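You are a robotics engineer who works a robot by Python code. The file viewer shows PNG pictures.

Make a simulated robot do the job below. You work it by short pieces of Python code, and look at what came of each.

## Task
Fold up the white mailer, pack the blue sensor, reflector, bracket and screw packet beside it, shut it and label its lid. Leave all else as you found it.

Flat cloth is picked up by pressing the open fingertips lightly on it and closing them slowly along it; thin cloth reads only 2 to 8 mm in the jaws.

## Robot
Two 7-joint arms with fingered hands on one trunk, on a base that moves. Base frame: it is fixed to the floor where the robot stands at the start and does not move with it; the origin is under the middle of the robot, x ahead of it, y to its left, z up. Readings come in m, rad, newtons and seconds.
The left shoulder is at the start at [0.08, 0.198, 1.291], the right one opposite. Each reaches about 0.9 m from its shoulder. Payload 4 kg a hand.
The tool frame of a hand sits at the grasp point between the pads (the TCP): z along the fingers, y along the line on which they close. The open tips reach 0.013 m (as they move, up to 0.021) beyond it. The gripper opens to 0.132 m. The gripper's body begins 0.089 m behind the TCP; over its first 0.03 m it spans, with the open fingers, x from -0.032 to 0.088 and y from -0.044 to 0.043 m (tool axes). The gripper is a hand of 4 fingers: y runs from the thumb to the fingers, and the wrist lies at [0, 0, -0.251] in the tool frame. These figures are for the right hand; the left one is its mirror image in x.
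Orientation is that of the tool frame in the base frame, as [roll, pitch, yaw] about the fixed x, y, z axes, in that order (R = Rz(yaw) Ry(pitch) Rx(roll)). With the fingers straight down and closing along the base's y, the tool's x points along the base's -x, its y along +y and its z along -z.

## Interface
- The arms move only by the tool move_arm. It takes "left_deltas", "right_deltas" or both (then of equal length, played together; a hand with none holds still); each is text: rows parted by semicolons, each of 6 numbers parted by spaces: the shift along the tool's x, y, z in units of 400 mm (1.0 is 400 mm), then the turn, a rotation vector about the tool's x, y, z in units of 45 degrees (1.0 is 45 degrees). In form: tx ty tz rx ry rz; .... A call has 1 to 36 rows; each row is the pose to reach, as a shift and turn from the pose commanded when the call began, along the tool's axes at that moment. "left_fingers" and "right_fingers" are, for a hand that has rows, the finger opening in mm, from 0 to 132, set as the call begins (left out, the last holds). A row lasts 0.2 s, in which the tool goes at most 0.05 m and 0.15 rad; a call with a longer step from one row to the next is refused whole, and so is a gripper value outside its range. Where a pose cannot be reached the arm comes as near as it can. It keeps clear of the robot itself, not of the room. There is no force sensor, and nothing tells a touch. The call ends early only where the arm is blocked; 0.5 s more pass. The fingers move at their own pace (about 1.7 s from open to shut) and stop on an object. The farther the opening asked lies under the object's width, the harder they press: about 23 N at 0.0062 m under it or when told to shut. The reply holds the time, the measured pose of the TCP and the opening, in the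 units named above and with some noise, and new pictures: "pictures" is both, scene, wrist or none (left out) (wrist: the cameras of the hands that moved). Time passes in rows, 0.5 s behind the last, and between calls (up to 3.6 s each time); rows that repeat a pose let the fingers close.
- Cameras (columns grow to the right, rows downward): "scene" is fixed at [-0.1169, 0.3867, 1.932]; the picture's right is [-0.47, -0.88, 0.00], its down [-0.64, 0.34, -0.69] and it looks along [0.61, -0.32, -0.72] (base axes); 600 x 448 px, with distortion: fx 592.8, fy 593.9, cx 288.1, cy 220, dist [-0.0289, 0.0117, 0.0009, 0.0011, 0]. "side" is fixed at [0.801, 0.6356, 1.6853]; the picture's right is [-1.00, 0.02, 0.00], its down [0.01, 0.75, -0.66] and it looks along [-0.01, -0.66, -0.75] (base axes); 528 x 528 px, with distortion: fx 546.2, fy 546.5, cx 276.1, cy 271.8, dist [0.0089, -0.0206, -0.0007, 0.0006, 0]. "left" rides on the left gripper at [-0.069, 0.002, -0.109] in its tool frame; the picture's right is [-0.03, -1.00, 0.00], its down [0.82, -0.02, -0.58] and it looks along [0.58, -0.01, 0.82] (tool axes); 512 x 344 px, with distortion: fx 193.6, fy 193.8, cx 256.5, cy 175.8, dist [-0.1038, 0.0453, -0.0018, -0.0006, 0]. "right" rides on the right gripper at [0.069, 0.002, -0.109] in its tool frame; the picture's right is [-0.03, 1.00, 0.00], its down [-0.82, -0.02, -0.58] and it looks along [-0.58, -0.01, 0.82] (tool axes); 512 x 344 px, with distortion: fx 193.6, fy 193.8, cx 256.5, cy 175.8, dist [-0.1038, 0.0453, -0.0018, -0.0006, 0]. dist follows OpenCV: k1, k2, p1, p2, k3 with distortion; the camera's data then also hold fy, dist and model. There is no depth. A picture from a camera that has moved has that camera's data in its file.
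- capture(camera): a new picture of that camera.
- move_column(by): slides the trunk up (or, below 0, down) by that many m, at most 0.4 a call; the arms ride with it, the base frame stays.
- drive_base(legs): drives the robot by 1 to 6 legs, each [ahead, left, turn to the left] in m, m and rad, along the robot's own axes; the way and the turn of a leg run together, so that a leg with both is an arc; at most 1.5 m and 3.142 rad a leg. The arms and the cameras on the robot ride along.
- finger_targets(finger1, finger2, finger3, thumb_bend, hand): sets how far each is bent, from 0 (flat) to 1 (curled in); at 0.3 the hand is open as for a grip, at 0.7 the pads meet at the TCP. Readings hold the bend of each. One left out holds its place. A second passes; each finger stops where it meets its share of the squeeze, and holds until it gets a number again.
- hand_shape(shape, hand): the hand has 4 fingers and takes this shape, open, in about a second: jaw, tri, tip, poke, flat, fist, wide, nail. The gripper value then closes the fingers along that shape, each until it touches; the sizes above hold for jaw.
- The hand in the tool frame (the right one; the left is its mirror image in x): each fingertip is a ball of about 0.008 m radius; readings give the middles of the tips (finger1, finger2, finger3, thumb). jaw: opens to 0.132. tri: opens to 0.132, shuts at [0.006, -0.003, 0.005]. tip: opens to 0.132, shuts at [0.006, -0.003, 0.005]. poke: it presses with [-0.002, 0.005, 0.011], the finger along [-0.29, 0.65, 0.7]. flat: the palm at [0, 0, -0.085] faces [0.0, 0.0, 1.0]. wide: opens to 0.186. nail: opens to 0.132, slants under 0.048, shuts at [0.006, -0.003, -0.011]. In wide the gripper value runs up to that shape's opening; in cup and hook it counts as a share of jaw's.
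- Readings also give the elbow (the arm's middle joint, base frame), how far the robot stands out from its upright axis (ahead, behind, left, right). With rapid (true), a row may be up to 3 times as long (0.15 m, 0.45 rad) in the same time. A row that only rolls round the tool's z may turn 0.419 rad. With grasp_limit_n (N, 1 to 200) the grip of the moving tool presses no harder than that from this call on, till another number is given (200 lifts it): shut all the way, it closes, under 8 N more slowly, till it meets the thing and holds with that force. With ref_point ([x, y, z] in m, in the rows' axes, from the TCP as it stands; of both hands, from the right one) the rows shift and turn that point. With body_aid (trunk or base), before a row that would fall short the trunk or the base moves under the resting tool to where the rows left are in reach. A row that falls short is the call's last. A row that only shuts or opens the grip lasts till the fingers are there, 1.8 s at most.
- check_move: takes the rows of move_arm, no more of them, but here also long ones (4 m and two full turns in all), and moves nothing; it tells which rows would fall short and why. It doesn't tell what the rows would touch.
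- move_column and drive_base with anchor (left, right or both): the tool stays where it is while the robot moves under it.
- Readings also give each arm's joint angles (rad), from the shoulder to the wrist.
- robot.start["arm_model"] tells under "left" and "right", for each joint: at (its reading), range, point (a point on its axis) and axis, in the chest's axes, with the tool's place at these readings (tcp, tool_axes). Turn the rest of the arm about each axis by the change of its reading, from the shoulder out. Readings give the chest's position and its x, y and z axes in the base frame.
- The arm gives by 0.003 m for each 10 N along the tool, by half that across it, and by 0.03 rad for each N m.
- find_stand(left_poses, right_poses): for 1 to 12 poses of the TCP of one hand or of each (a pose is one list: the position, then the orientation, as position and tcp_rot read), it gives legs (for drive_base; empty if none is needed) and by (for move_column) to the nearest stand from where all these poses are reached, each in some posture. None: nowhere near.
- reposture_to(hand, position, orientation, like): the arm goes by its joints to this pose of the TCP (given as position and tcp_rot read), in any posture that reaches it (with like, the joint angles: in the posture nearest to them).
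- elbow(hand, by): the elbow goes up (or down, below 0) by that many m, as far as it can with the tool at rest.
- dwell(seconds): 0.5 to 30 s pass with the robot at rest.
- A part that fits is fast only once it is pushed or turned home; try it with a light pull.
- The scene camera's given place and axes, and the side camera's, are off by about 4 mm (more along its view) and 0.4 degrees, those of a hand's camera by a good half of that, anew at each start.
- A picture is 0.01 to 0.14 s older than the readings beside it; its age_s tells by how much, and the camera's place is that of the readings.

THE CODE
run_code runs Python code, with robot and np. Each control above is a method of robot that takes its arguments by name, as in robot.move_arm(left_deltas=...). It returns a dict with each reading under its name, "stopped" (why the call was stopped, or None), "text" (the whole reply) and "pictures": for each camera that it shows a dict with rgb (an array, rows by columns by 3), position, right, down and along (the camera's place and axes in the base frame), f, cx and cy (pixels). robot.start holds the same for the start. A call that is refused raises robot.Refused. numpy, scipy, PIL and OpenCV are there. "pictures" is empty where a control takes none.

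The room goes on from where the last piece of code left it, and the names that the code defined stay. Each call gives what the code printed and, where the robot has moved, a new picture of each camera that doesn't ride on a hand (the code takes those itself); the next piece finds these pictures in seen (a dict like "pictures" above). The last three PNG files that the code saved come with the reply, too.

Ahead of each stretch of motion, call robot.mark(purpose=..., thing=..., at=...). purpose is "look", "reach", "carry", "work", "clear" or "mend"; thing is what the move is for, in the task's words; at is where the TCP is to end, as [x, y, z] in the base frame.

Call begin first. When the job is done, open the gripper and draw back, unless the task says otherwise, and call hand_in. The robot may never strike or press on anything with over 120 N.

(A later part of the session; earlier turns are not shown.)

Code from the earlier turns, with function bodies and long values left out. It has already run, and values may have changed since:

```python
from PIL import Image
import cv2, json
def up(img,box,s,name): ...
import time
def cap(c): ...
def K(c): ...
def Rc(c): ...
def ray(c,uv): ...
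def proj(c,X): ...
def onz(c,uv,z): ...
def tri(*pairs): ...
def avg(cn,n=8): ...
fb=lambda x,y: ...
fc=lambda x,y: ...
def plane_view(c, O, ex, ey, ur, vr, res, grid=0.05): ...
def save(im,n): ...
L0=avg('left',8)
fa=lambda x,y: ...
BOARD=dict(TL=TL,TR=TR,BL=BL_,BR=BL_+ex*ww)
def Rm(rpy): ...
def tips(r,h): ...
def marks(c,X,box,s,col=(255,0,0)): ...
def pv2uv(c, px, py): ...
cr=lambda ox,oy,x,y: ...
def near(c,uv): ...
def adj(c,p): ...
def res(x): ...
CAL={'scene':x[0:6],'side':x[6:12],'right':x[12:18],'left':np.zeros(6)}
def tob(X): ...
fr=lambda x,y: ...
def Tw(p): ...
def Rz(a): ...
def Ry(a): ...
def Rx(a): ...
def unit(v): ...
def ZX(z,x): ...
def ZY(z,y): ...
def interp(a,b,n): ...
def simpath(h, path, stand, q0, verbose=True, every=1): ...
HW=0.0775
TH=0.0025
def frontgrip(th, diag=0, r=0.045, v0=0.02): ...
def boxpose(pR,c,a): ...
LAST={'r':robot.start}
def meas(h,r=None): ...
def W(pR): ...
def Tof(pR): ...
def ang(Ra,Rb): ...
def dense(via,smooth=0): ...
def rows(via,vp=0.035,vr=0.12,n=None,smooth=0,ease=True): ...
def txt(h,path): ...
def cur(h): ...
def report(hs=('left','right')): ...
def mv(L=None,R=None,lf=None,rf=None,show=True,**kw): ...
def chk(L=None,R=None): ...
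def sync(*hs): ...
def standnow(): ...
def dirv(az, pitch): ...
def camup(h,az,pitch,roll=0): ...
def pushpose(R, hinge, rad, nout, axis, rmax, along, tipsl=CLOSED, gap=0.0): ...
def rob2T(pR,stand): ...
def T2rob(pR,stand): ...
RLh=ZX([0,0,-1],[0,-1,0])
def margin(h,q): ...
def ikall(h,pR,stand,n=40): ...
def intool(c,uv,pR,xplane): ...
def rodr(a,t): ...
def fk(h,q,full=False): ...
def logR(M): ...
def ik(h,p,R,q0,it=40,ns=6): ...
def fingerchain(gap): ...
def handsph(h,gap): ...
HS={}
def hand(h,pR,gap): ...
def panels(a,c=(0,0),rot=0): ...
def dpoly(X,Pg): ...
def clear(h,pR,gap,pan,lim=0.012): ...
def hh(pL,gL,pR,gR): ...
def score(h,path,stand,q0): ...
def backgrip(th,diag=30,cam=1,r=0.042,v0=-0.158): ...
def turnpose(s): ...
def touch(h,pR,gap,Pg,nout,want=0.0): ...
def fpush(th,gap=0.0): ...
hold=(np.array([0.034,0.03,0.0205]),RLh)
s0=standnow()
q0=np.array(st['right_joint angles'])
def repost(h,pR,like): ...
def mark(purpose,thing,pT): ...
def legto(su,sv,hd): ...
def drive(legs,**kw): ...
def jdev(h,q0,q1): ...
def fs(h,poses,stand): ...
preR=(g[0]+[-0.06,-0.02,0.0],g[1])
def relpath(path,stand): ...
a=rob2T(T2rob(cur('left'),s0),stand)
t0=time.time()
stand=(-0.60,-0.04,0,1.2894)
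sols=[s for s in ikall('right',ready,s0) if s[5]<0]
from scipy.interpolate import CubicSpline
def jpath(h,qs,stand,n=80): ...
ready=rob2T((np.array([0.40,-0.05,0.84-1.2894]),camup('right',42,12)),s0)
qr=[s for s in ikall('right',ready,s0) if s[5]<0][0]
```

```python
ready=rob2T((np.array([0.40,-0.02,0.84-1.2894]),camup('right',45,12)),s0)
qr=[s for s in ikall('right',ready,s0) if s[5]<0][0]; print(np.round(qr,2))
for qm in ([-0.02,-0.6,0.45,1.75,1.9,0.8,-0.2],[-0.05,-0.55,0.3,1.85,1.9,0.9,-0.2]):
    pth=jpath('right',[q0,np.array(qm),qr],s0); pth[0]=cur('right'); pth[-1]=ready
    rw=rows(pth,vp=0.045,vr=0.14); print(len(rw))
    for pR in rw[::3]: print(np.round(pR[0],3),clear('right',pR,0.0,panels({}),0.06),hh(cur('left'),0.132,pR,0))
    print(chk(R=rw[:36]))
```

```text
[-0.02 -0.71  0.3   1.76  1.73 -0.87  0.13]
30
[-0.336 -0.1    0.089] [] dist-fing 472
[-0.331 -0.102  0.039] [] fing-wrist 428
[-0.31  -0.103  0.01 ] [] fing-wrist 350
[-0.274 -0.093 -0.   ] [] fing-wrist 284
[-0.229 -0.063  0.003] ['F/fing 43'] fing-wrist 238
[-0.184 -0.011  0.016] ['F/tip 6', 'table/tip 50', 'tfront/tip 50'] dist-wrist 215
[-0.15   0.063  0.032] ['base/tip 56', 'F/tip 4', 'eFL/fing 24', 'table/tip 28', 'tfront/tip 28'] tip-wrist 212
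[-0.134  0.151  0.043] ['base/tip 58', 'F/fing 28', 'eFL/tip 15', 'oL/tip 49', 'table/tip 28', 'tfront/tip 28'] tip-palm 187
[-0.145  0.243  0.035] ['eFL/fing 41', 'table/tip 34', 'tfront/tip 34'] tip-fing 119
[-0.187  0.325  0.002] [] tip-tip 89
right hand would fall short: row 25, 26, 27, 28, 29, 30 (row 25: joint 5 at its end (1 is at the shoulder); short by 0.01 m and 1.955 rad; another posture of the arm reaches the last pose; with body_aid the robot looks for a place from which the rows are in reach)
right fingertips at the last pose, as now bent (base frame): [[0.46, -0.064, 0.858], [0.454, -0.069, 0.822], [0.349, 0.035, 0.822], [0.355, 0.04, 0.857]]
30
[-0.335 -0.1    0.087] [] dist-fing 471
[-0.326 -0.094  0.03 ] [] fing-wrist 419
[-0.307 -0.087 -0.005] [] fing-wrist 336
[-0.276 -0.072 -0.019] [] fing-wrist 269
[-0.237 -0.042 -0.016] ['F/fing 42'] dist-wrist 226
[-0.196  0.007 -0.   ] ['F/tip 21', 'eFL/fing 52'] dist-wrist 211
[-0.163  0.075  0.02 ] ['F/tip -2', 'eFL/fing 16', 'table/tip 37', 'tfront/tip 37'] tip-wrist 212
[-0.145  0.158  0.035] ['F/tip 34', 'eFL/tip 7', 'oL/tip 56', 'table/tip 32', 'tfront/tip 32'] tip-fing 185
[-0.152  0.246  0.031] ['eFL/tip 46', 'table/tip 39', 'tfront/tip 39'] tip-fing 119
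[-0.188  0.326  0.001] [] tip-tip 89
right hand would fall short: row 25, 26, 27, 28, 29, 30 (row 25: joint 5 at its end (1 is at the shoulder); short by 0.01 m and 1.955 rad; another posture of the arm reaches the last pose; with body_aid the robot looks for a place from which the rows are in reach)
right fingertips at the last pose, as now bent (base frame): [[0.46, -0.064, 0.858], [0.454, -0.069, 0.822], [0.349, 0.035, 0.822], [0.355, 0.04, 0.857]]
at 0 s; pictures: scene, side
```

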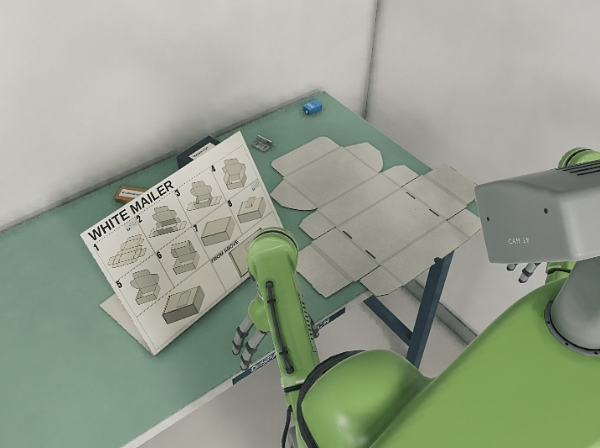

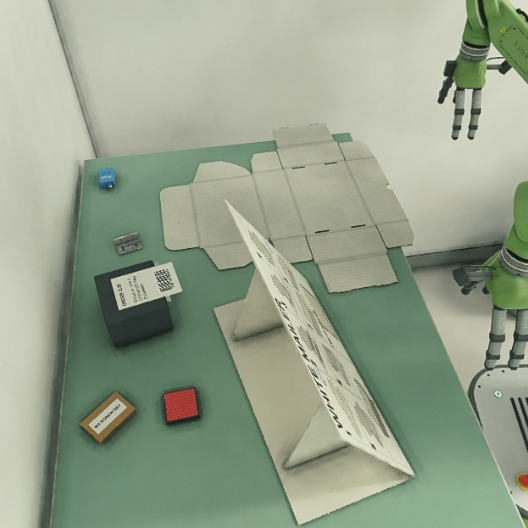

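```python
qm=np.array([-0.05,-0.6,0.6,1.8,1.9,0.9,-0.2])
qr=np.array([-0.05,-0.62,0.45,1.8,1.75,-0.95,0.3])
mid=rob2T(fk('right',qm),s0); ready=rob2T(fk('right',qr),s0)
pth=jpath('right',[q0,(q0+qm)/2+[-0.12,0.08,0,0,0,0,0],qm],s0); pth[0]=cur('right')
rwR=rows(pth,vp=0.045,vr=0.14); print(len(rwR))
for pR in rwR[::3]+[mid]: print(np.round(pR[0],3),clear('right',pR,0.06,panels({}),0.06),hh(cur('left'),0.132,pR,0))
for s in np.linspace(0,1,5):
    pR=rob2T(fk('right',qm+(qr-qm)*s),s0); print(np.round(pR[0],3),clear('right',pR,0.0,panels({}),0.06),hh(cur('left'),0.132,pR,0))
print(chk(R=rwR)); print(fs('right',[ready],s0)); print(np.round(ready[1],2))
```

```text
18
[-0.332 -0.102  0.095] [] dist-fing 472
[-0.298 -0.11   0.082] [] wrist-wrist 432
[-0.25  -0.11   0.083] [] fing-wrist 359
[-0.199 -0.095  0.092] [] fing-wrist 288
[-0.16  -0.059  0.102] ['F/tip 56'] fing-wrist 230
[-0.137  0.001  0.112] [] fing-wrist 200
[-0.134  0.025  0.115] [] fing-wrist 197
[-0.134  0.025  0.115] [] fing-wrist 197
[-0.093  0.083  0.159] [] fing-wrist 196
[-0.077  0.172  0.176] [] fing-palm 166
[-0.093  0.272  0.157] [] fing-fing 84
[-0.144  0.359  0.108] [] fing-tip 15
every row is in reach
right fingertips at the last pose, as now bent (base frame): [[0.491, -0.378, 0.941], [0.497, -0.358, 0.912], [0.579, -0.267, 0.996], [0.572, -0.287, 1.024]]
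legs: [] by: 0.0
[[-0.02  0.63  0.78]
 [ 0.04 -0.78  0.63]
 [ 1.    0.05 -0.01]]
at 0 s; pictures: scene, side
```

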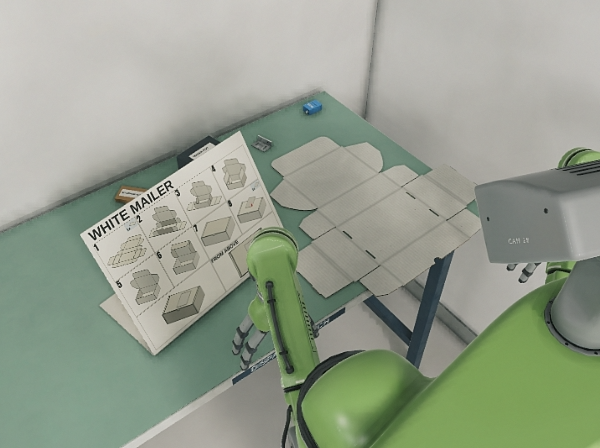

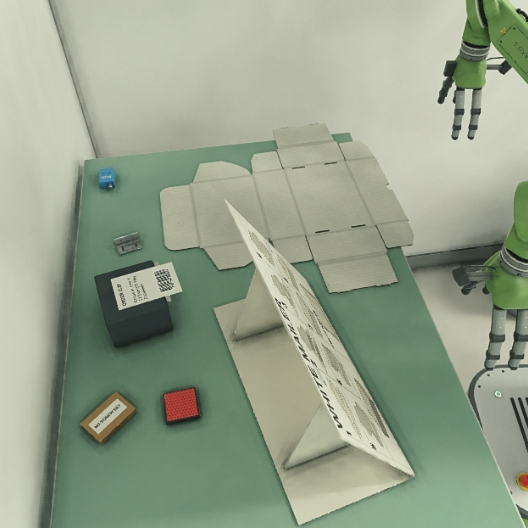

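```python
qr=np.array([-0.03,-0.68,0.38,1.78,1.75,-0.75,0.2]); ready=rob2T(fk('right',qr),s0)
ok=True
for s in np.linspace(0,1,7):
    pR=rob2T(fk('right',qm+(qr-qm)*s),s0); c_=clear('right',pR,0.0,panels({}),0.035); print(np.round(pR[0],3),c_,hh(cur('left'),0.132,pR,0)); ok&=not c_
print(clear('right',rob2T(T2rob(ready,s0),stand),0.0,panels({}),0.08))
if ok:
    mark('reach','white mailer, front wall',fpush(0)[0])
    r=mv(R=rwR,rf=0)
    print(r['right_fingertips'])
    try:
        r=repost('right',ready,qr)
        lg=legto(stand[0],stand[1],0); print(lg); drive([lg])
    except robot.Refused as e: print('refused',e)
```

```text
[-0.134  0.025  0.115] [] fing-wrist 197
[-0.114  0.053  0.13 ] [] fing-wrist 200
[-0.099  0.096  0.135] [] fing-wrist 198
[-0.093  0.148  0.13 ] [] dist-palm 180
[-0.1    0.206  0.113] [] dist-fing 135
[-0.12   0.266  0.087] [] tip-fing 97
[-0.156  0.322  0.052] [] tip-tip 59
['base/tip 62', 'F/tip 25', 'eFR/fing 26', 'oR/tip 72', 'table/tip 35', 'tfront/tip 35']
TEXT ["right joints allow a turn about the tool's z of: [3.316, -3.316]"]
rows 18 clock 4.8
right T [-0.1353  0.0266  0.1157] err mm [-1.1  1.9  0.7] deg [-0.1 -0.   0.1] open 0.0001 q [-0.061, -0.735, 0.824, 1.655, 1.848, 0.871, -0.113]
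[[0.0175, 0.0063, 0.0051], [-0.0186, 0.0063, 0.0056], [-0.0179, -0.0072, 0.006], [0.0181, -0.008, 0.0053]]
None 7.3
right T [-0.1568  0.3217  0.052 ] err mm [-0.8  0.  -0. ] deg [ 0.1  0.3 -0.3] open 0.0001 q [-0.037, -0.731, 0.469, 1.738, 1.751, -0.742, 0.194]
[0.03833609557678688, -0.4779265089827608, 0.18176776327439398]
stopped in leg 1: the robot was blocked (the scanner: something stands in the base's way); the commanded pose is now the measured one 14.0 [-0.61   0.098 -3.195  1.287] [0.538, 0.275, 0.278, 0.275]
left T [-0.1614  0.1936  0.0997] err mm [0. 0. 0.] deg [0. 0. 0.] open 0.132 q [-0.213, -0.524, 1.627, 0.937, 1.911, 2.791, -2.588]
right T [-0.1577  0.0392  0.0526] err mm [0. 0. 0.] deg [0. 0. 0.] open 0.0001 q [-0.031, -0.728, 0.469, 1.735, 1.752, -0.754, 0.199]
at 14 s; pictures: scene, side
```

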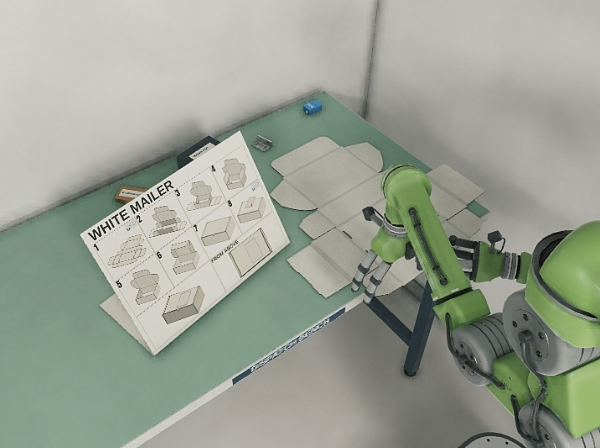

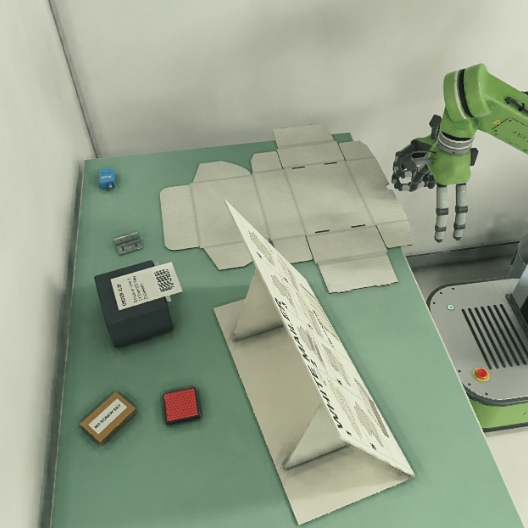

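```python
print(LAST['r']['text'])
for p in [(850,555),(900,425)]: X=onz(L0,fr(*p),0.03); print(X,tob(X))
Lc=avg('left',4);Rc1=avg('right',4);Sx=avg('scene',8)
up(Lc['rgb'],(0,0,512,344),2.5,'a.png');up(Rc1['rgb'],(0,0,512,344),2.5,'b.png')
TLb,TRb,BLb=BOARD['TL'],BOARD['TR'],BOARD['BL']; ex=unit(TRb-TLb); ey=TLb-BLb; ey=unit(ey-ex*(ey@ex))
save(plane_view(adj(Sx,CAL['scene']),BLb,ex,ey,(0.19,0.43),(-0.01,0.19),0.0002,grid=0),'c.png')
```

```text
clock: 14.0
left_position: [0.4741, -0.1605, 0.9522]
left_tcp_rot: [3.141, -0.001, -3.008]
left_opening: 0.132
left_shape: jaw
left_bend: [0.3, 0.3, 0.3, 0.3]
left_fingertips: [[-0.0177, 0.0745, 0.005], [0.0177, 0.0737, 0.0045], [0.0187, -0.0737, 0.0052], [-0.0181, -0.0743, 0.005]]
left_joint angles: [-0.213, -0.524, 1.627, 0.937, 1.911, 2.791, -2.588]
left_elbow: [0.1843, -0.1372, 1.0997]
right_position: [0.5063, -0.3116, 0.9051]
right_tcp_rot: [-2.604, -1.474, 0.274]
right_opening: 0.0001
right_shape: jaw
right_bend: [0.72, 0.71, 0.71, 0.7]
right_fingertips: [[0.0176, 0.0035, 0.0048], [-0.0179, 0.0055, 0.0055], [-0.0184, -0.0051, 0.0047], [0.0183, -0.0048, 0.0046]]
right_joint angles: [-0.031, -0.728, 0.469, 1.735, 1.752, -0.754, 0.199]
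right_elbow: [0.035, -0.5423, 0.9914]
trunk travel left (down, up): [-0.697, 0.143]
robot x, y, heading: [0.052, -0.3342, 0.13]
stands out: [0.538, 0.275, 0.278, 0.275]
chest position: [0.0506, -0.3374, 1.2866]
chest axes: [[0.9912, 0.1323, -0.0009], [-0.1323, 0.9912, 0.0001], [0.0009, 0.0, 1.0]]
stopped in leg 1: the robot was blocked (the scanner: something stands in the base's way); the commanded pose is now the measured one
[-0.6571 -0.5837  0.03  ] [-1.3513 -0.0134 -0.8225]
[-0.1532 -0.5757  0.03  ] [-0.8546 -0.0986 -0.8225]
at 14 s; pictures: a.png, b.png, c.png
```

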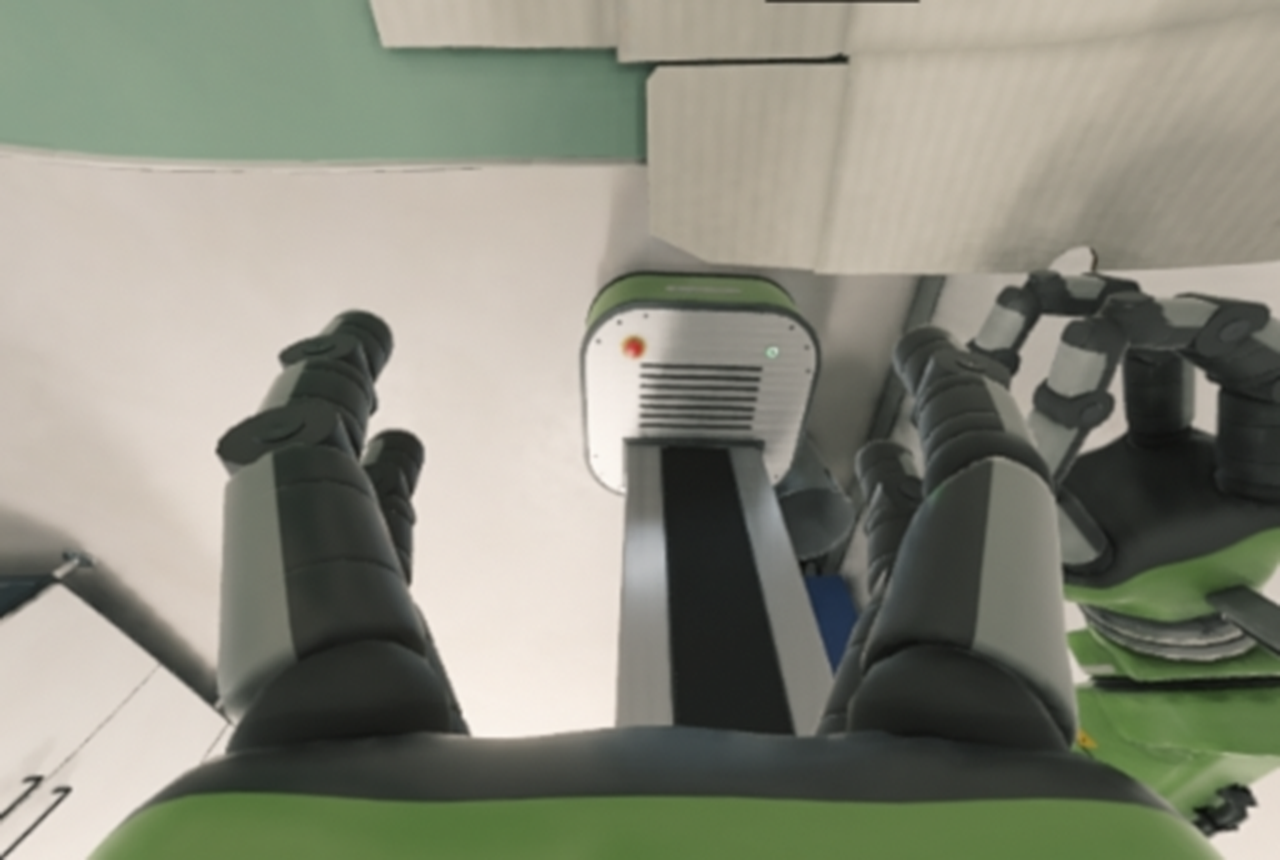

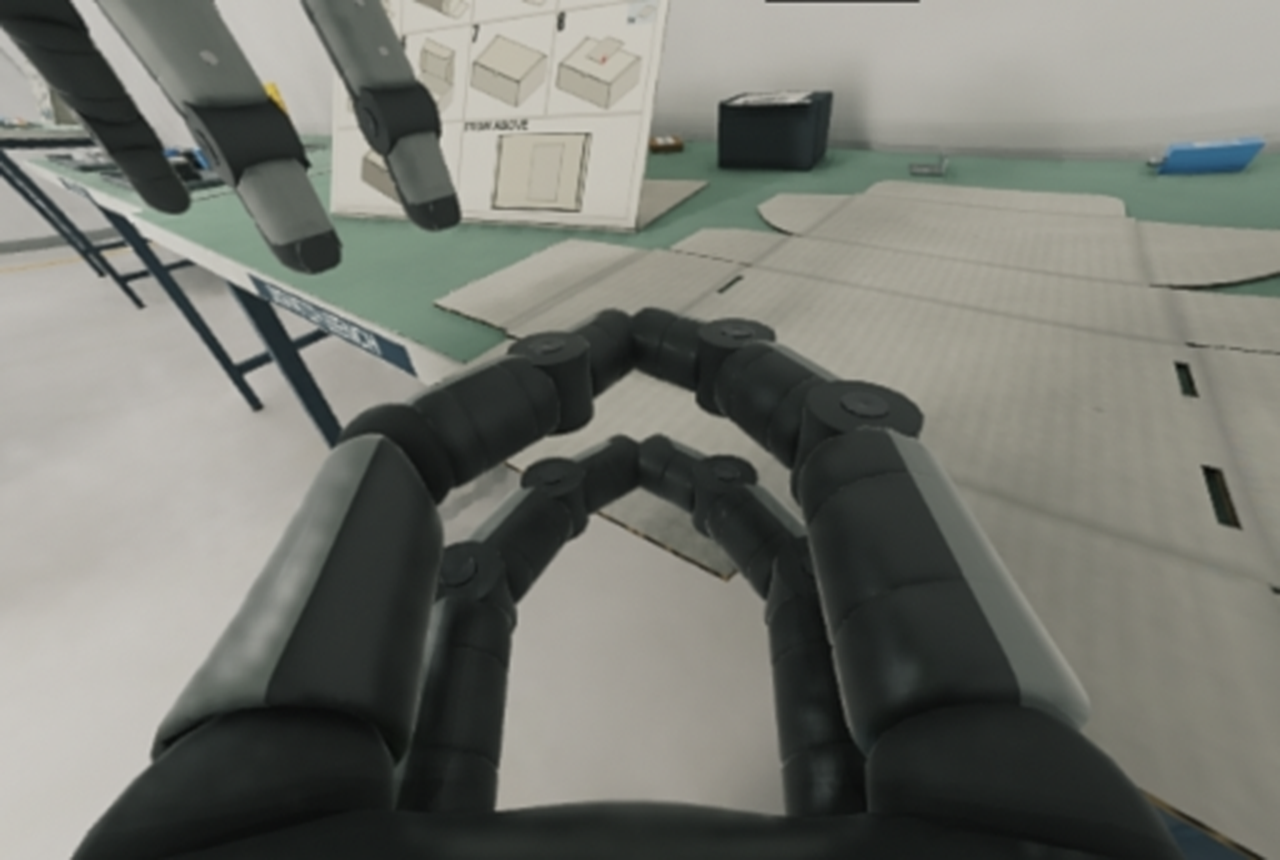

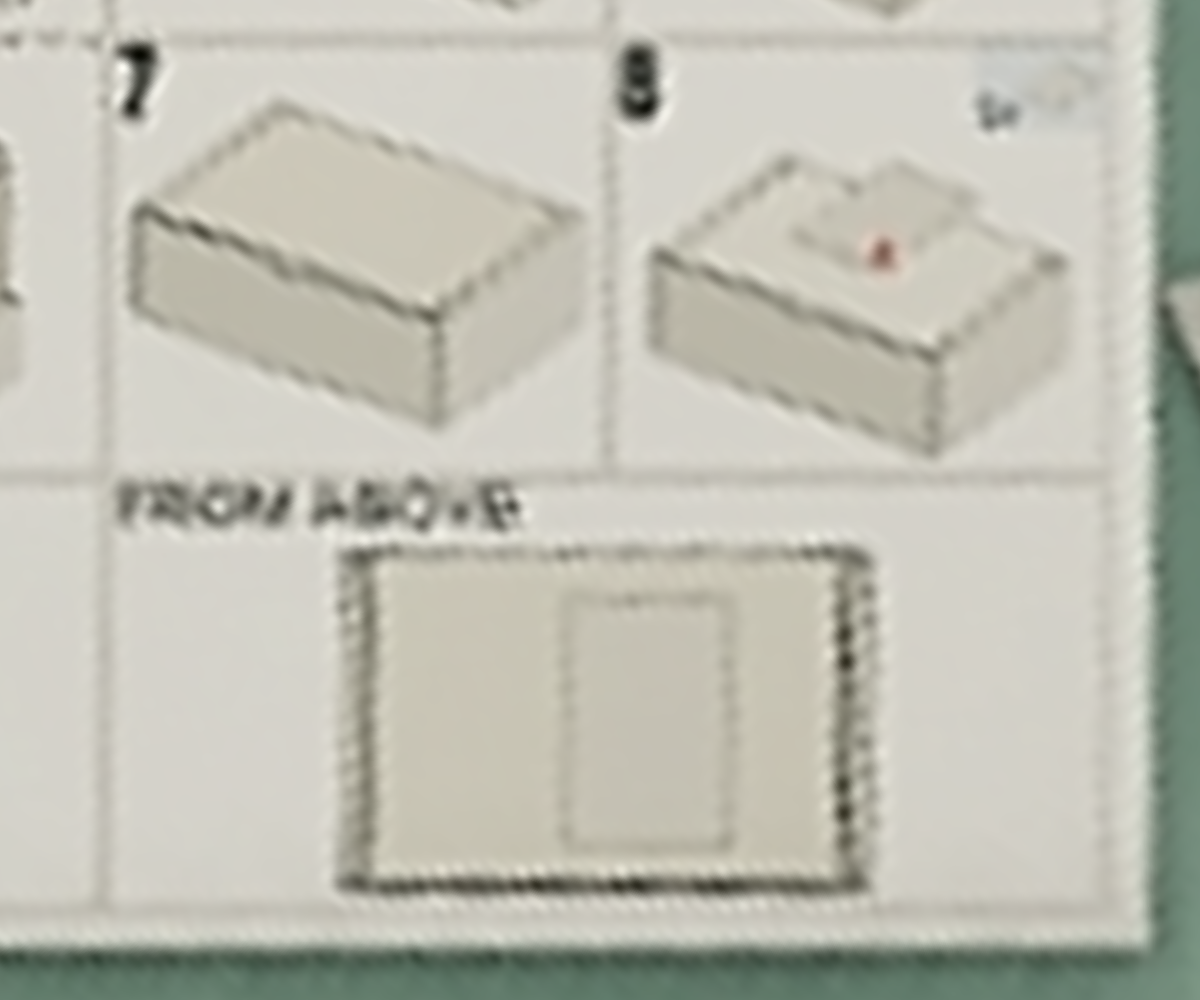

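```python
pRr=meas('right')
for nm,p,xp in [('PIP',(863,405),0.030),('DIP',(735,333),0.028),('thDIP',(548,347),0.028),('PIP3',(458,568),-0.006),('DIP3',(547,472),-0.008),('DIP2',(722,468),-0.008)]:
    print(nm,intool(Rc1,fr(*p),pRr,xp))
for z in (0.25,0.3,0.35): print('bin',tob(onz(Lc,fr(812,518),z)),tob(onz(Lc,fr(853,518),z)))
def fingerchain(gap):
    s=np.clip(gap/0.132,0,1.5); yt=gap/2+0.008; zt=0.005+0.008*(1-((yt-0.041)/0.033)**2)
    a3=np.radians(np.interp(s,[0,1],[-38,0])); d=np.array([yt-0.024*np.sin(a3),zt-0.024*np.cos(a3)])
    pip=np.array([np.interp(s,[0,1,1.5],[0.039,0.060,0.072]),np.interp(s,[0,1,1.5],[-0.047,-0.054,-0.064])])
    return [np.array([0.028,-0.097]),pip,d,np.array([yt,zt])]
HS.clear()
stand=standnow()
def fpush(th,gap=0.0):
    R=camup('right',38,np.interp(th,[0,40,125,150],[10,18,30,38])); nout=Ry(th)@[0,0,-1]
    pR=pushpose(R,np.array([-HW,0,-TH/2]),Ry(th)@[-1,0,0],nout,np.array([0,1.,0]),np.interp(th,[0,40],[0.069,0.068]),0.028)
    return touch('right',pR,0,panels({'F':th})['F'],nout,gap)
hold=(np.array([0.034,0.06,0.0205]),RLh)
for t in (0,20,45,70,90,110,125): print(t,np.round(fpush(t)[0],3),clear('right',fpush(t),0,panels({'F':max(t,0)})),hh(hold,0.056,fpush(t),0),clear('left',hold,0.056,panels({'F':max(t,0)}),0.02))
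g=fpush(0,0.008); c=cur('right')
apR=rows([c,(np.array([-0.225,0.035,0.035]),c[1]),(np.array([-0.225,0.035,g[0][2]]),g[1]),g],smooth=6)
apL=rows([cur('left'),(hold[0]+[0,0,0.05],hold[1]),(hold[0]+[0,0,0.012],hold[1])],smooth=8)
n=max(len(apR),len(apL)); print(len(apR),len(apL))
apR=rows([c,(np.array([-0.225,0.035,0.035]),c[1]),(np.array([-0.225,0.035,g[0][2]]),g[1]),g],smooth=6,n=n)
for a,b in zip(apL,apR): print(np.round(b[0],3),clear('right',b,0,panels({}),0.015),hh(a,0.08,b,0))
print(chk(L=apL+[hold]*15,R=apR+[fpush(t) for t in range(0,131,9)]))
```

```text
PIP [ 0.03    0.0351 -0.0472]
DIP [ 0.028   0.0204 -0.0139]
thDIP [ 0.028  -0.0187 -0.0189]
PIP3 [-0.006  -0.0371 -0.0478]
DIP3 [-0.008  -0.0245 -0.015 ]
DIP2 [-0.008   0.02   -0.0147]
bin [-0.9048 -0.1878 -0.6025] [-0.9093 -0.2883 -0.6025]
bin [-0.8548 -0.1644 -0.5525] [-0.8591 -0.2587 -0.5525]
bin [-0.8048 -0.141  -0.5025] [-0.8088 -0.2291 -0.5025]
0 [-0.143  0.028 -0.04 ] ['F/fing 0', 'tfront/tip 12'] dist-tip 117 ['base/tip -0', 'B/tip 2', 'table/tip 2']
20 [-0.151  0.028 -0.012] ['F/fing 0'] fing-tip 114 ['base/tip -0', 'B/tip 2', 'table/tip 2']
45 [-0.142  0.028  0.018] ['F/fing -0'] fing-tip 100 ['base/tip -0', 'B/tip 2', 'table/tip 2']
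70 [-0.122  0.028  0.042] ['F/tip 0'] fing-tip 78 ['base/tip -0', 'B/tip 2', 'table/tip 2']
90 [-0.101  0.028  0.053] ['F/tip 0'] fing-tip 56 ['base/tip -0', 'B/tip 2', 'table/tip 2']
110 [-0.078  0.028  0.052] ['F/tip 0'] fing-tip 33 ['base/tip -0', 'B/tip 2', 'table/tip 2']
125 [-0.067  0.028  0.05 ] ['F/tip 0'] fing-tip 22 ['base/tip -0', 'F/fing 8', 'B/tip 2', 'table/tip 2']
8 16
[-0.165  0.039  0.051] [] dist-dist 77
[-0.18   0.038  0.047] [] tip-tip 72
[-0.194  0.037  0.043] [] tip-tip 81
[-0.209  0.036  0.038] [] tip-tip 101
[-0.22   0.035  0.028] [] tip-tip 123
[-0.225  0.035  0.014] [] tip-tip 145
[-0.225  0.035 -0.001] [] tip-tip 149
[-0.225  0.035 -0.016] [] tip-tip 153
[-0.224  0.035 -0.031] [] tip-tip 158
[-0.216  0.034 -0.044] [] tip-tip 160
[-0.202  0.033 -0.048] [] tip-tip 155
[-0.187  0.032 -0.048] [] tip-tip 149
[-0.172  0.03  -0.048] [] tip-tip 144
[-0.157  0.029 -0.048] ['F/fing 12'] tip-tip 136
[-0.148  0.028 -0.048] ['F/fing 9'] tip-tip 122
[-0.143  0.028 -0.048] ['F/fing 8', 'tfront/tip 12'] tip-tip 113
every row is in reach
left fingertips at the last pose, as now bent (base frame): [[0.613, -0.252, 0.869], [0.62, -0.288, 0.869], [0.765, -0.261, 0.869], [0.759, -0.225, 0.869]]
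right fingertips at the last pose, as now bent (base frame): [[0.61, -0.298, 0.915], [0.599, -0.312, 0.884], [0.592, -0.305, 0.884], [0.604, -0.292, 0.915]]
at 14 s; pictures: scene, side
```

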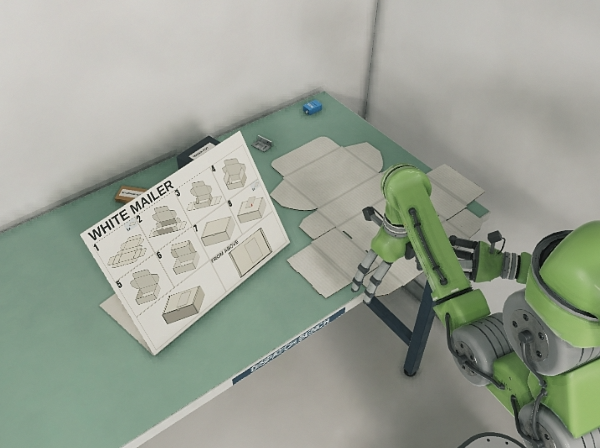

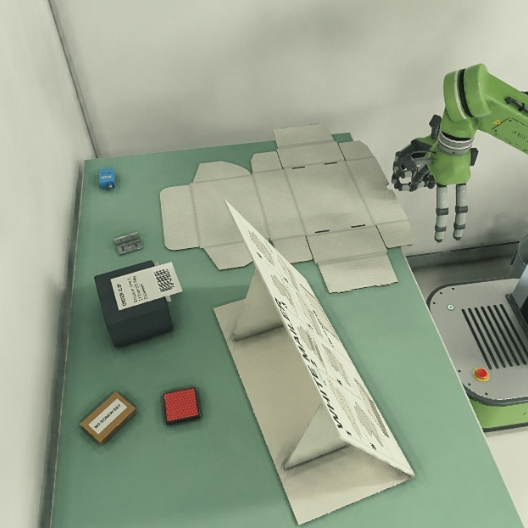

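```python
def overlay(c,pan,s=2.5,box=None,col=(255,0,0),top=True):
    H,Wd=c['rgb'].shape[:2]; box=box or (0,0,Wd,H)
    im=np.array(Image.fromarray(c['rgb']).crop(box).resize((int((box[2]-box[0])*s),int((box[3]-box[1])*s)),Image.LANCZOS)); ov=im.copy()
    for n,Pg in pan.items():
        for a,b in zip(Pg,np.roll(Pg,-1,0)):
            X=np.array([Tw(a+(b-a)*t) for t in np.linspace(0,1,12)]); Xc=(X-c['position'])@Rc(c).T
            okk=(Xc[:,2]>0.02)&(np.hypot(Xc[:,0],Xc[:,1])<2.0*Xc[:,2])
            if okk.sum()<2: continue
            q=(proj(c,X[okk])+0.5-np.array(box[:2]))*s-0.5
            cv2.polylines(ov,[np.round(q*16).astype(np.int32)],False,col,1,cv2.LINE_AA,4)
    return cv2.addWeighted(im,0.4,ov,0.6,0)
def cam(n,k=3): return adj(avg(n,k),CAL[n])
save(overlay(adj(Lc,CAL['left']),panels({})),'a.png'); save(overlay(adj(Rc1,CAL['right']),panels({})),'b.png')
```

```text
at 14 s; pictures: a.png, b.png
```

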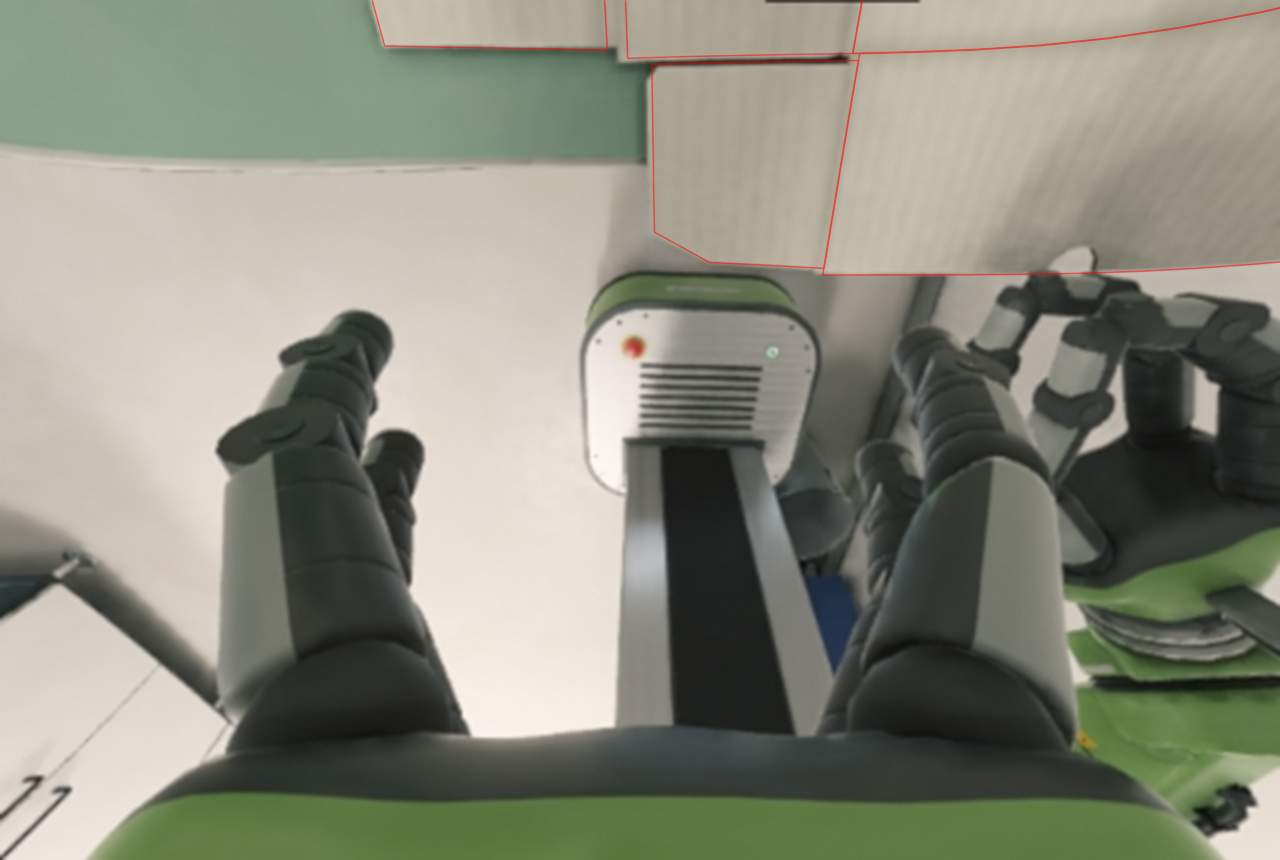

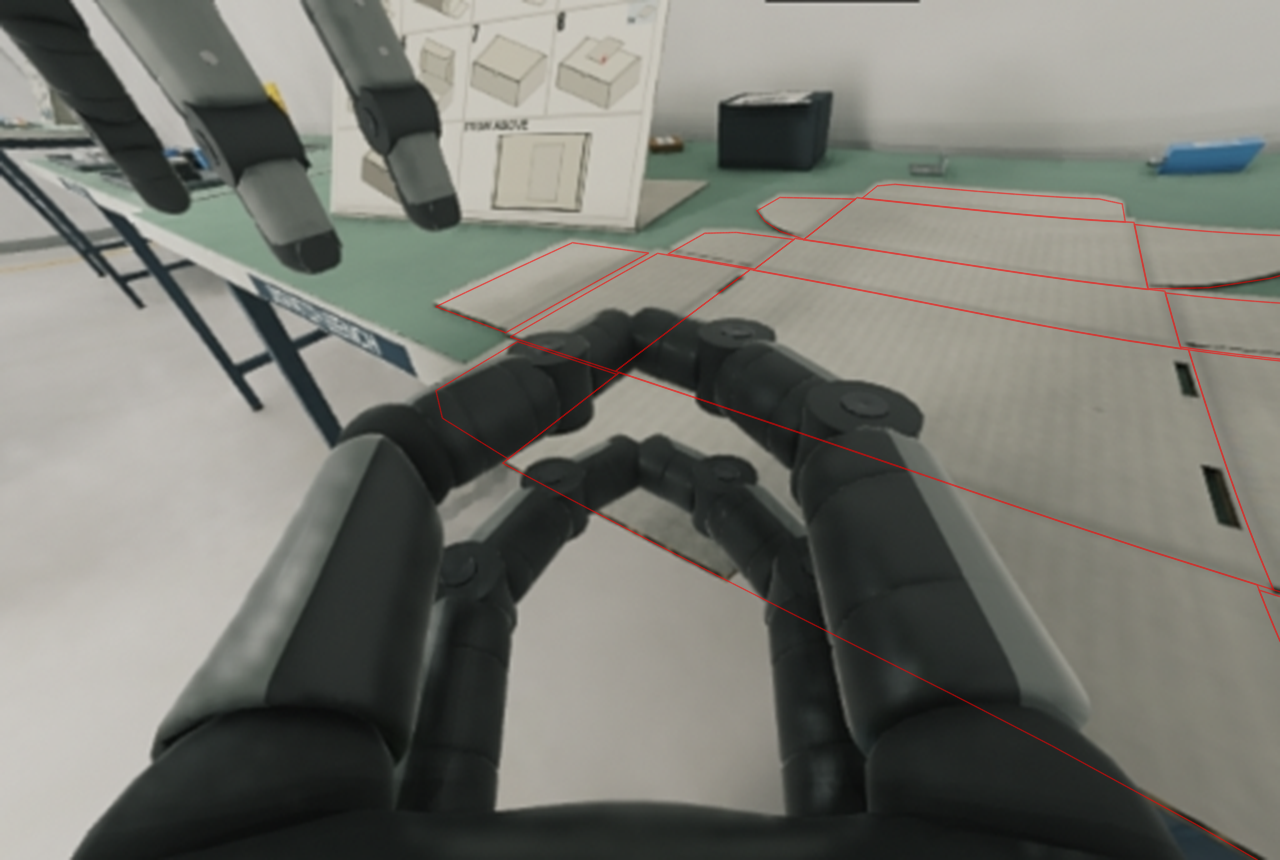

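```python
apL=rows([cur('left'),(hold[0]+[0,0,0.05],hold[1]),(hold[0]+[0,0,0.001],hold[1])],smooth=8,n=18)
apR=rows([c,(np.array([-0.225,0.035,0.035]),c[1]),(np.array([-0.225,0.035,g[0][2]]),g[1]),g],smooth=6,n=14)
mark('reach','white mailer: base and front wall',hold[0])
r=mv(L=apL,R=apR,lf=56)
def tipsT(h,r=None): return tob(tips(r or LAST['r'],h))
print(r['left_fingertips'],r['left_bend']); print(tipsT('left')); print(tipsT('right'))
save(overlay(cam('left'),panels({})),'a.png'); save(overlay(cam('right'),panels({})),'b.png')
```

```text
TEXT ["left joints allow a turn about the tool's z of: [2.793, -3.316]", "right joints allow a turn about the tool's z of: [3.316, -2.967]"]
rows 18 clock 19.1
left T [0.0332 0.0593 0.0219] err mm [-0.8 -0.7  0.4] deg [-0.1 -0.   0.1] open 0.0555 q [-0.344, 0.845, 0.227, 0.611, 2.443, 2.066, -0.3]
right T [-0.1427  0.0278 -0.0475] err mm [ 0.3 -0.2  0.8] deg [0.2 0.  0.1] open 0.0001 q [0.047, -0.538, 0.379, 1.424, 1.874, -0.88, -0.031]
[[-0.0175, 0.0358, 0.0051], [0.0176, 0.036, 0.0048], [0.0182, -0.0361, 0.0052], [-0.0184, -0.0362, 0.0044]] [0.53, 0.53, 0.53, 0.53]
[[-0.0026  0.0768  0.0168]
 [-0.0028  0.0417  0.0171]
 [ 0.0693  0.0412  0.0167]
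 [ 0.0694  0.0778  0.0175]]
[[-0.1344  0.0298 -0.031 ]
 [-0.1375  0.025  -0.0661]
 [-0.1448  0.0328 -0.0664]
 [-0.1396  0.0363 -0.0302]]
at 19 s; pictures: scene, side, a.png, b.png
```

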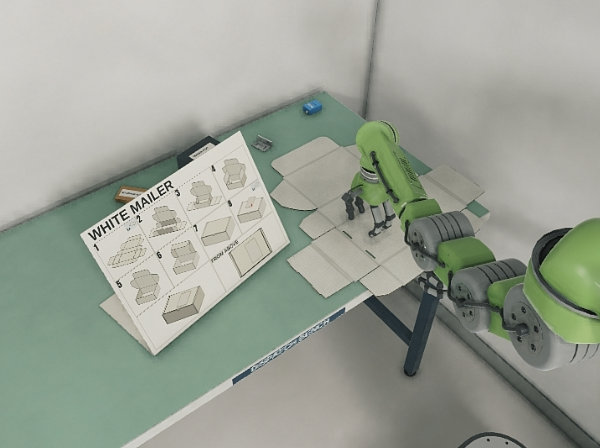

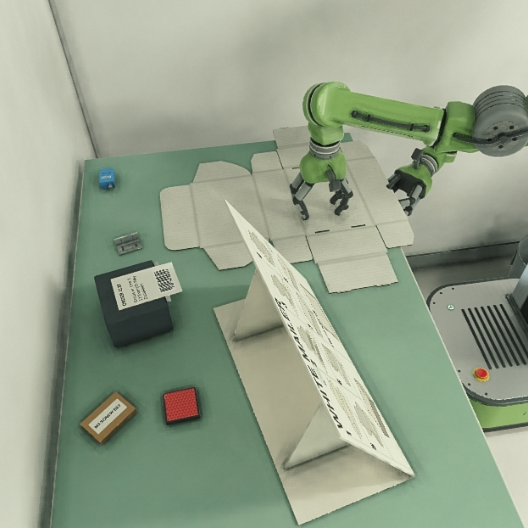

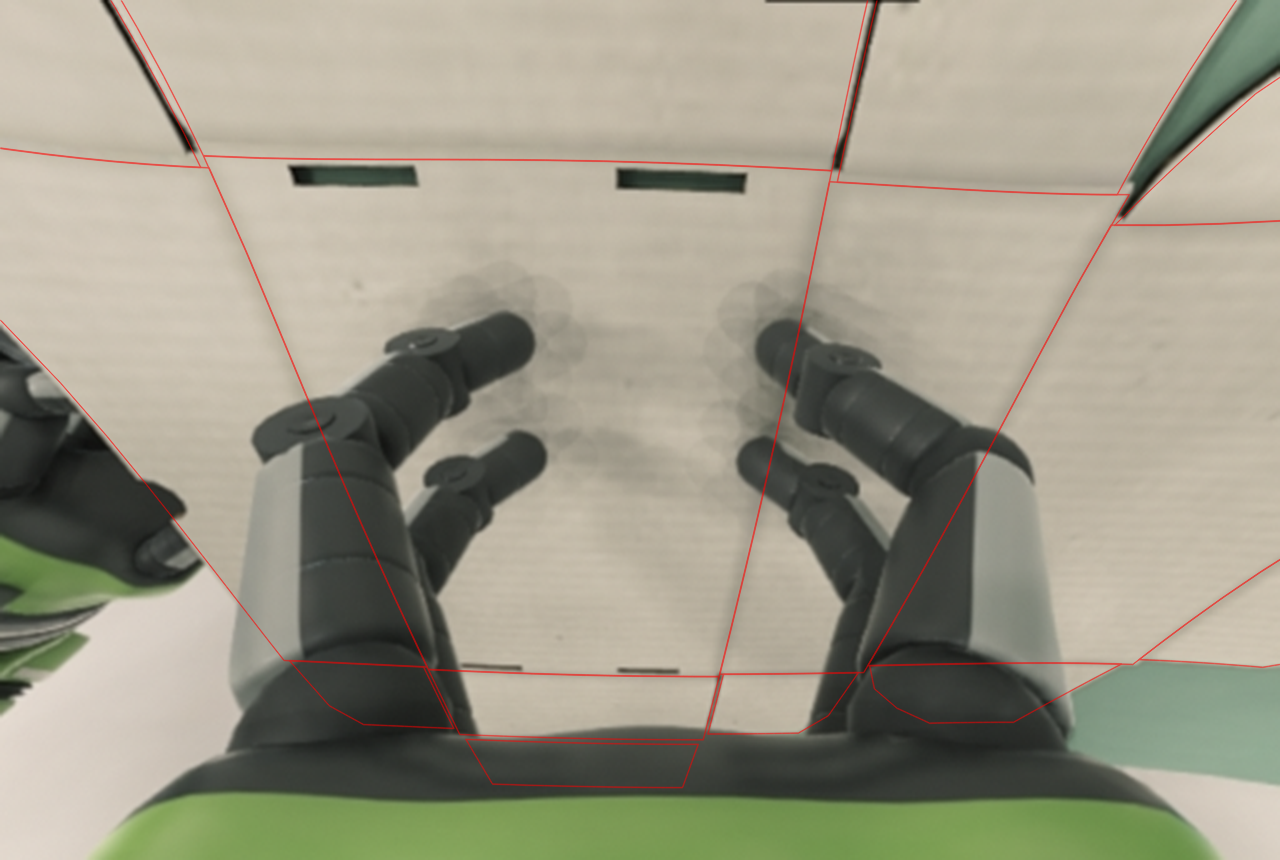

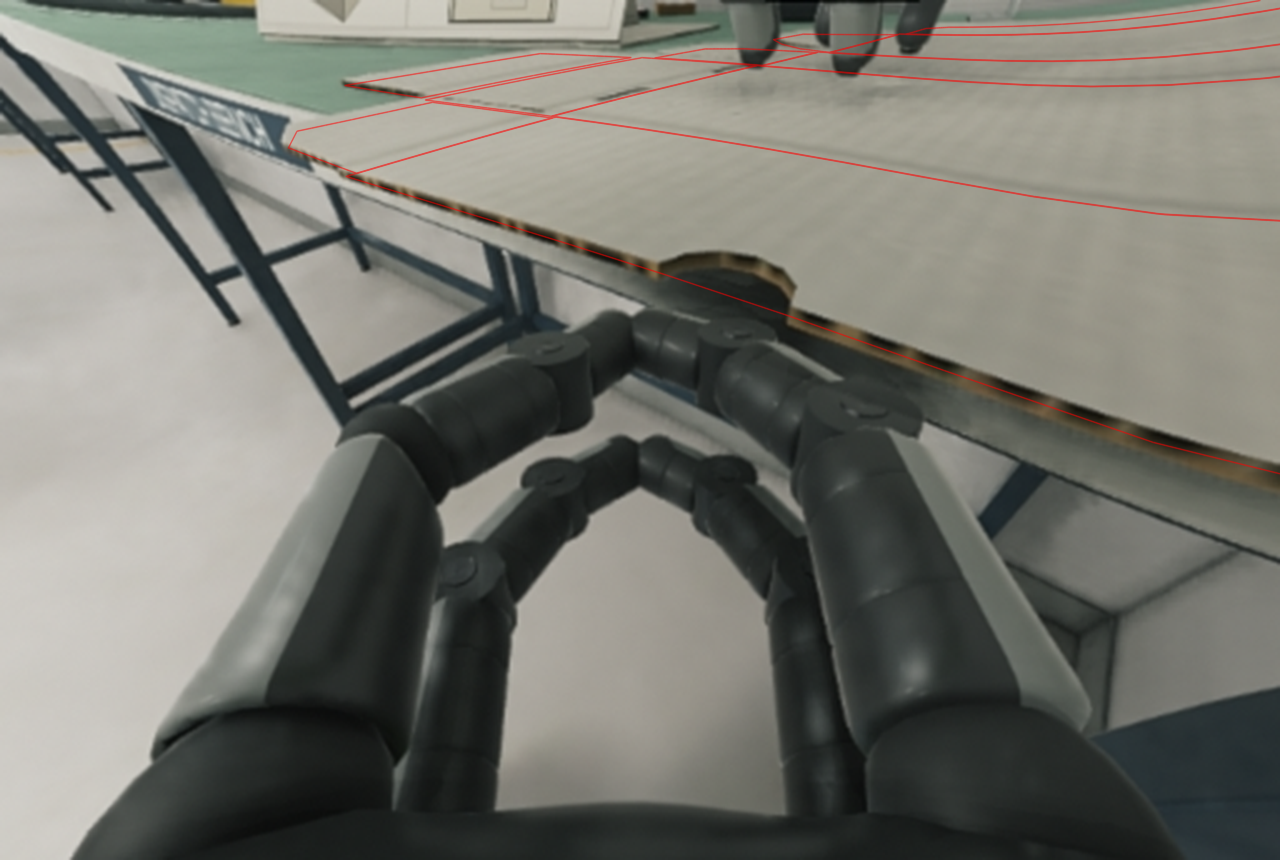

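```python
def fingerchain(gap):
    s=np.clip(gap/0.132,0,1.5); yt=gap/2+0.008; zt=0.005
    a3=np.radians(np.interp(s,[0,0.42,1],[-35,-20,0])); d=np.array([yt-0.023*np.sin(a3),zt-0.023*np.cos(a3)])
    pip=np.array([np.interp(s,[0,1,1.5],[0.037,0.060,0.072]),np.interp(s,[0,1,1.5],[-0.047,-0.054,-0.064])])
    return [np.array([0.028,-0.097]),pip,d,np.array([yt,zt])]
HS.clear()
hold=(np.array([0.034,0.06,0.0100]),RLh)
mark('work','white mailer: hold the base down',hold[0])
r=mv(L=rows([cur('left'),hold],vp=0.006))
print(r['left_fingertips'],r['left_bend']); print(tipsT('left'))
```

```text
TEXT ["left joints allow a turn about the tool's z of: [2.793, -3.316]"]
rows 4 clock 20.3
left T [0.032  0.0602 0.0153] err mm [-2.   0.2  5.3] deg [-0.2  0.1  0.1] open 0.0558 q [-0.342, 0.86, 0.195, 0.597, 2.464, 2.03, -0.283]
[[-0.0185, 0.0371, 0.0055], [0.0179, 0.0374, 0.0047], [0.0182, -0.0361, 0.0052], [-0.0184, -0.0362, 0.0044]] [0.53, 0.53, 0.53, 0.53]
[[-0.0051  0.0786  0.0098]
 [-0.0053  0.0422  0.0107]
 [ 0.0682  0.042   0.0101]
 [ 0.0682  0.0786  0.0108]]
at 20 s; pictures: scene, side
```

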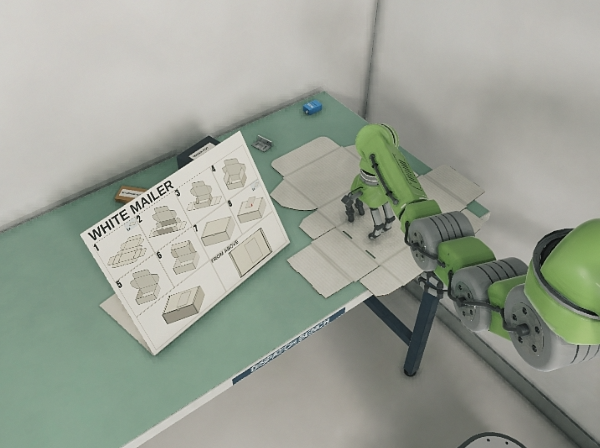

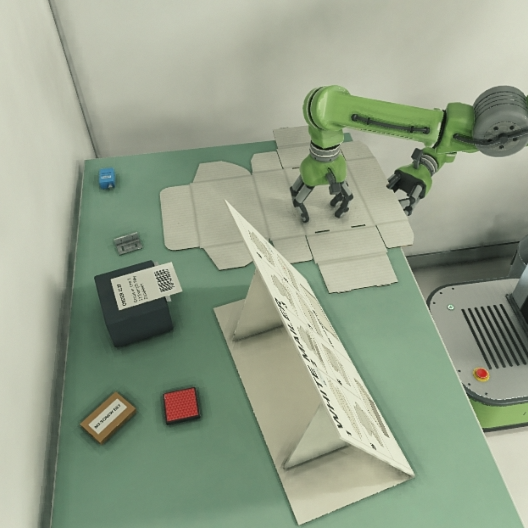

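```python
DZ=np.array([0,0,0.0015])
def up_(pR): return pR[0]+DZ,pR[1]
arc=[up_(fpush(t)) for t in np.arange(0,118.1,118/24)]
path=rows([cur('right')]+arc,vp=0.012,vr=0.06)
mark('work','white mailer: fold the front wall up',arc[-1][0])
r=mv(R=path)
report(['left'])
cR=cam('right');cL=cam('left');cD=cam('side')
save(overlay(cR,panels({'F':118})),'a.png'); save(overlay(cD,panels({'F':118}),5,(240,120,440,310)),'b.png')
print(r['right_fingertips'],tipsT('right'))
```

```text
TEXT ["right joints allow a turn about the tool's z of: [2.269, -4.189]"]
rows 15 clock 23.7
right T [-0.072   0.0274  0.0534] err mm [-0.7 -0.6  0.8] deg [0.1 0.2 0. ] open 0.0001 q [-0.042, -0.607, 0.909, 1.471, 1.035, -1.129, 1.038]
left T [0.0341 0.058  0.0153] err mm [ 0.1 -2.   5.3] deg [-0.1  0.1  0.1] open 0.0558 q [-0.342, 0.866, 0.194, 0.595, 2.466, 2.028, -0.279]
[[0.0176, 0.0035, 0.0048], [-0.0179, 0.0055, 0.0055], [-0.0184, -0.0051, 0.0047], [0.0183, -0.0048, 0.0046]] [[-0.0598  0.0325  0.0664]
 [-0.0717  0.0207  0.0351]
 [-0.079   0.0285  0.0351]
 [-0.0647  0.0391  0.0672]]
at 24 s; pictures: scene, side, a.png, b.png
```

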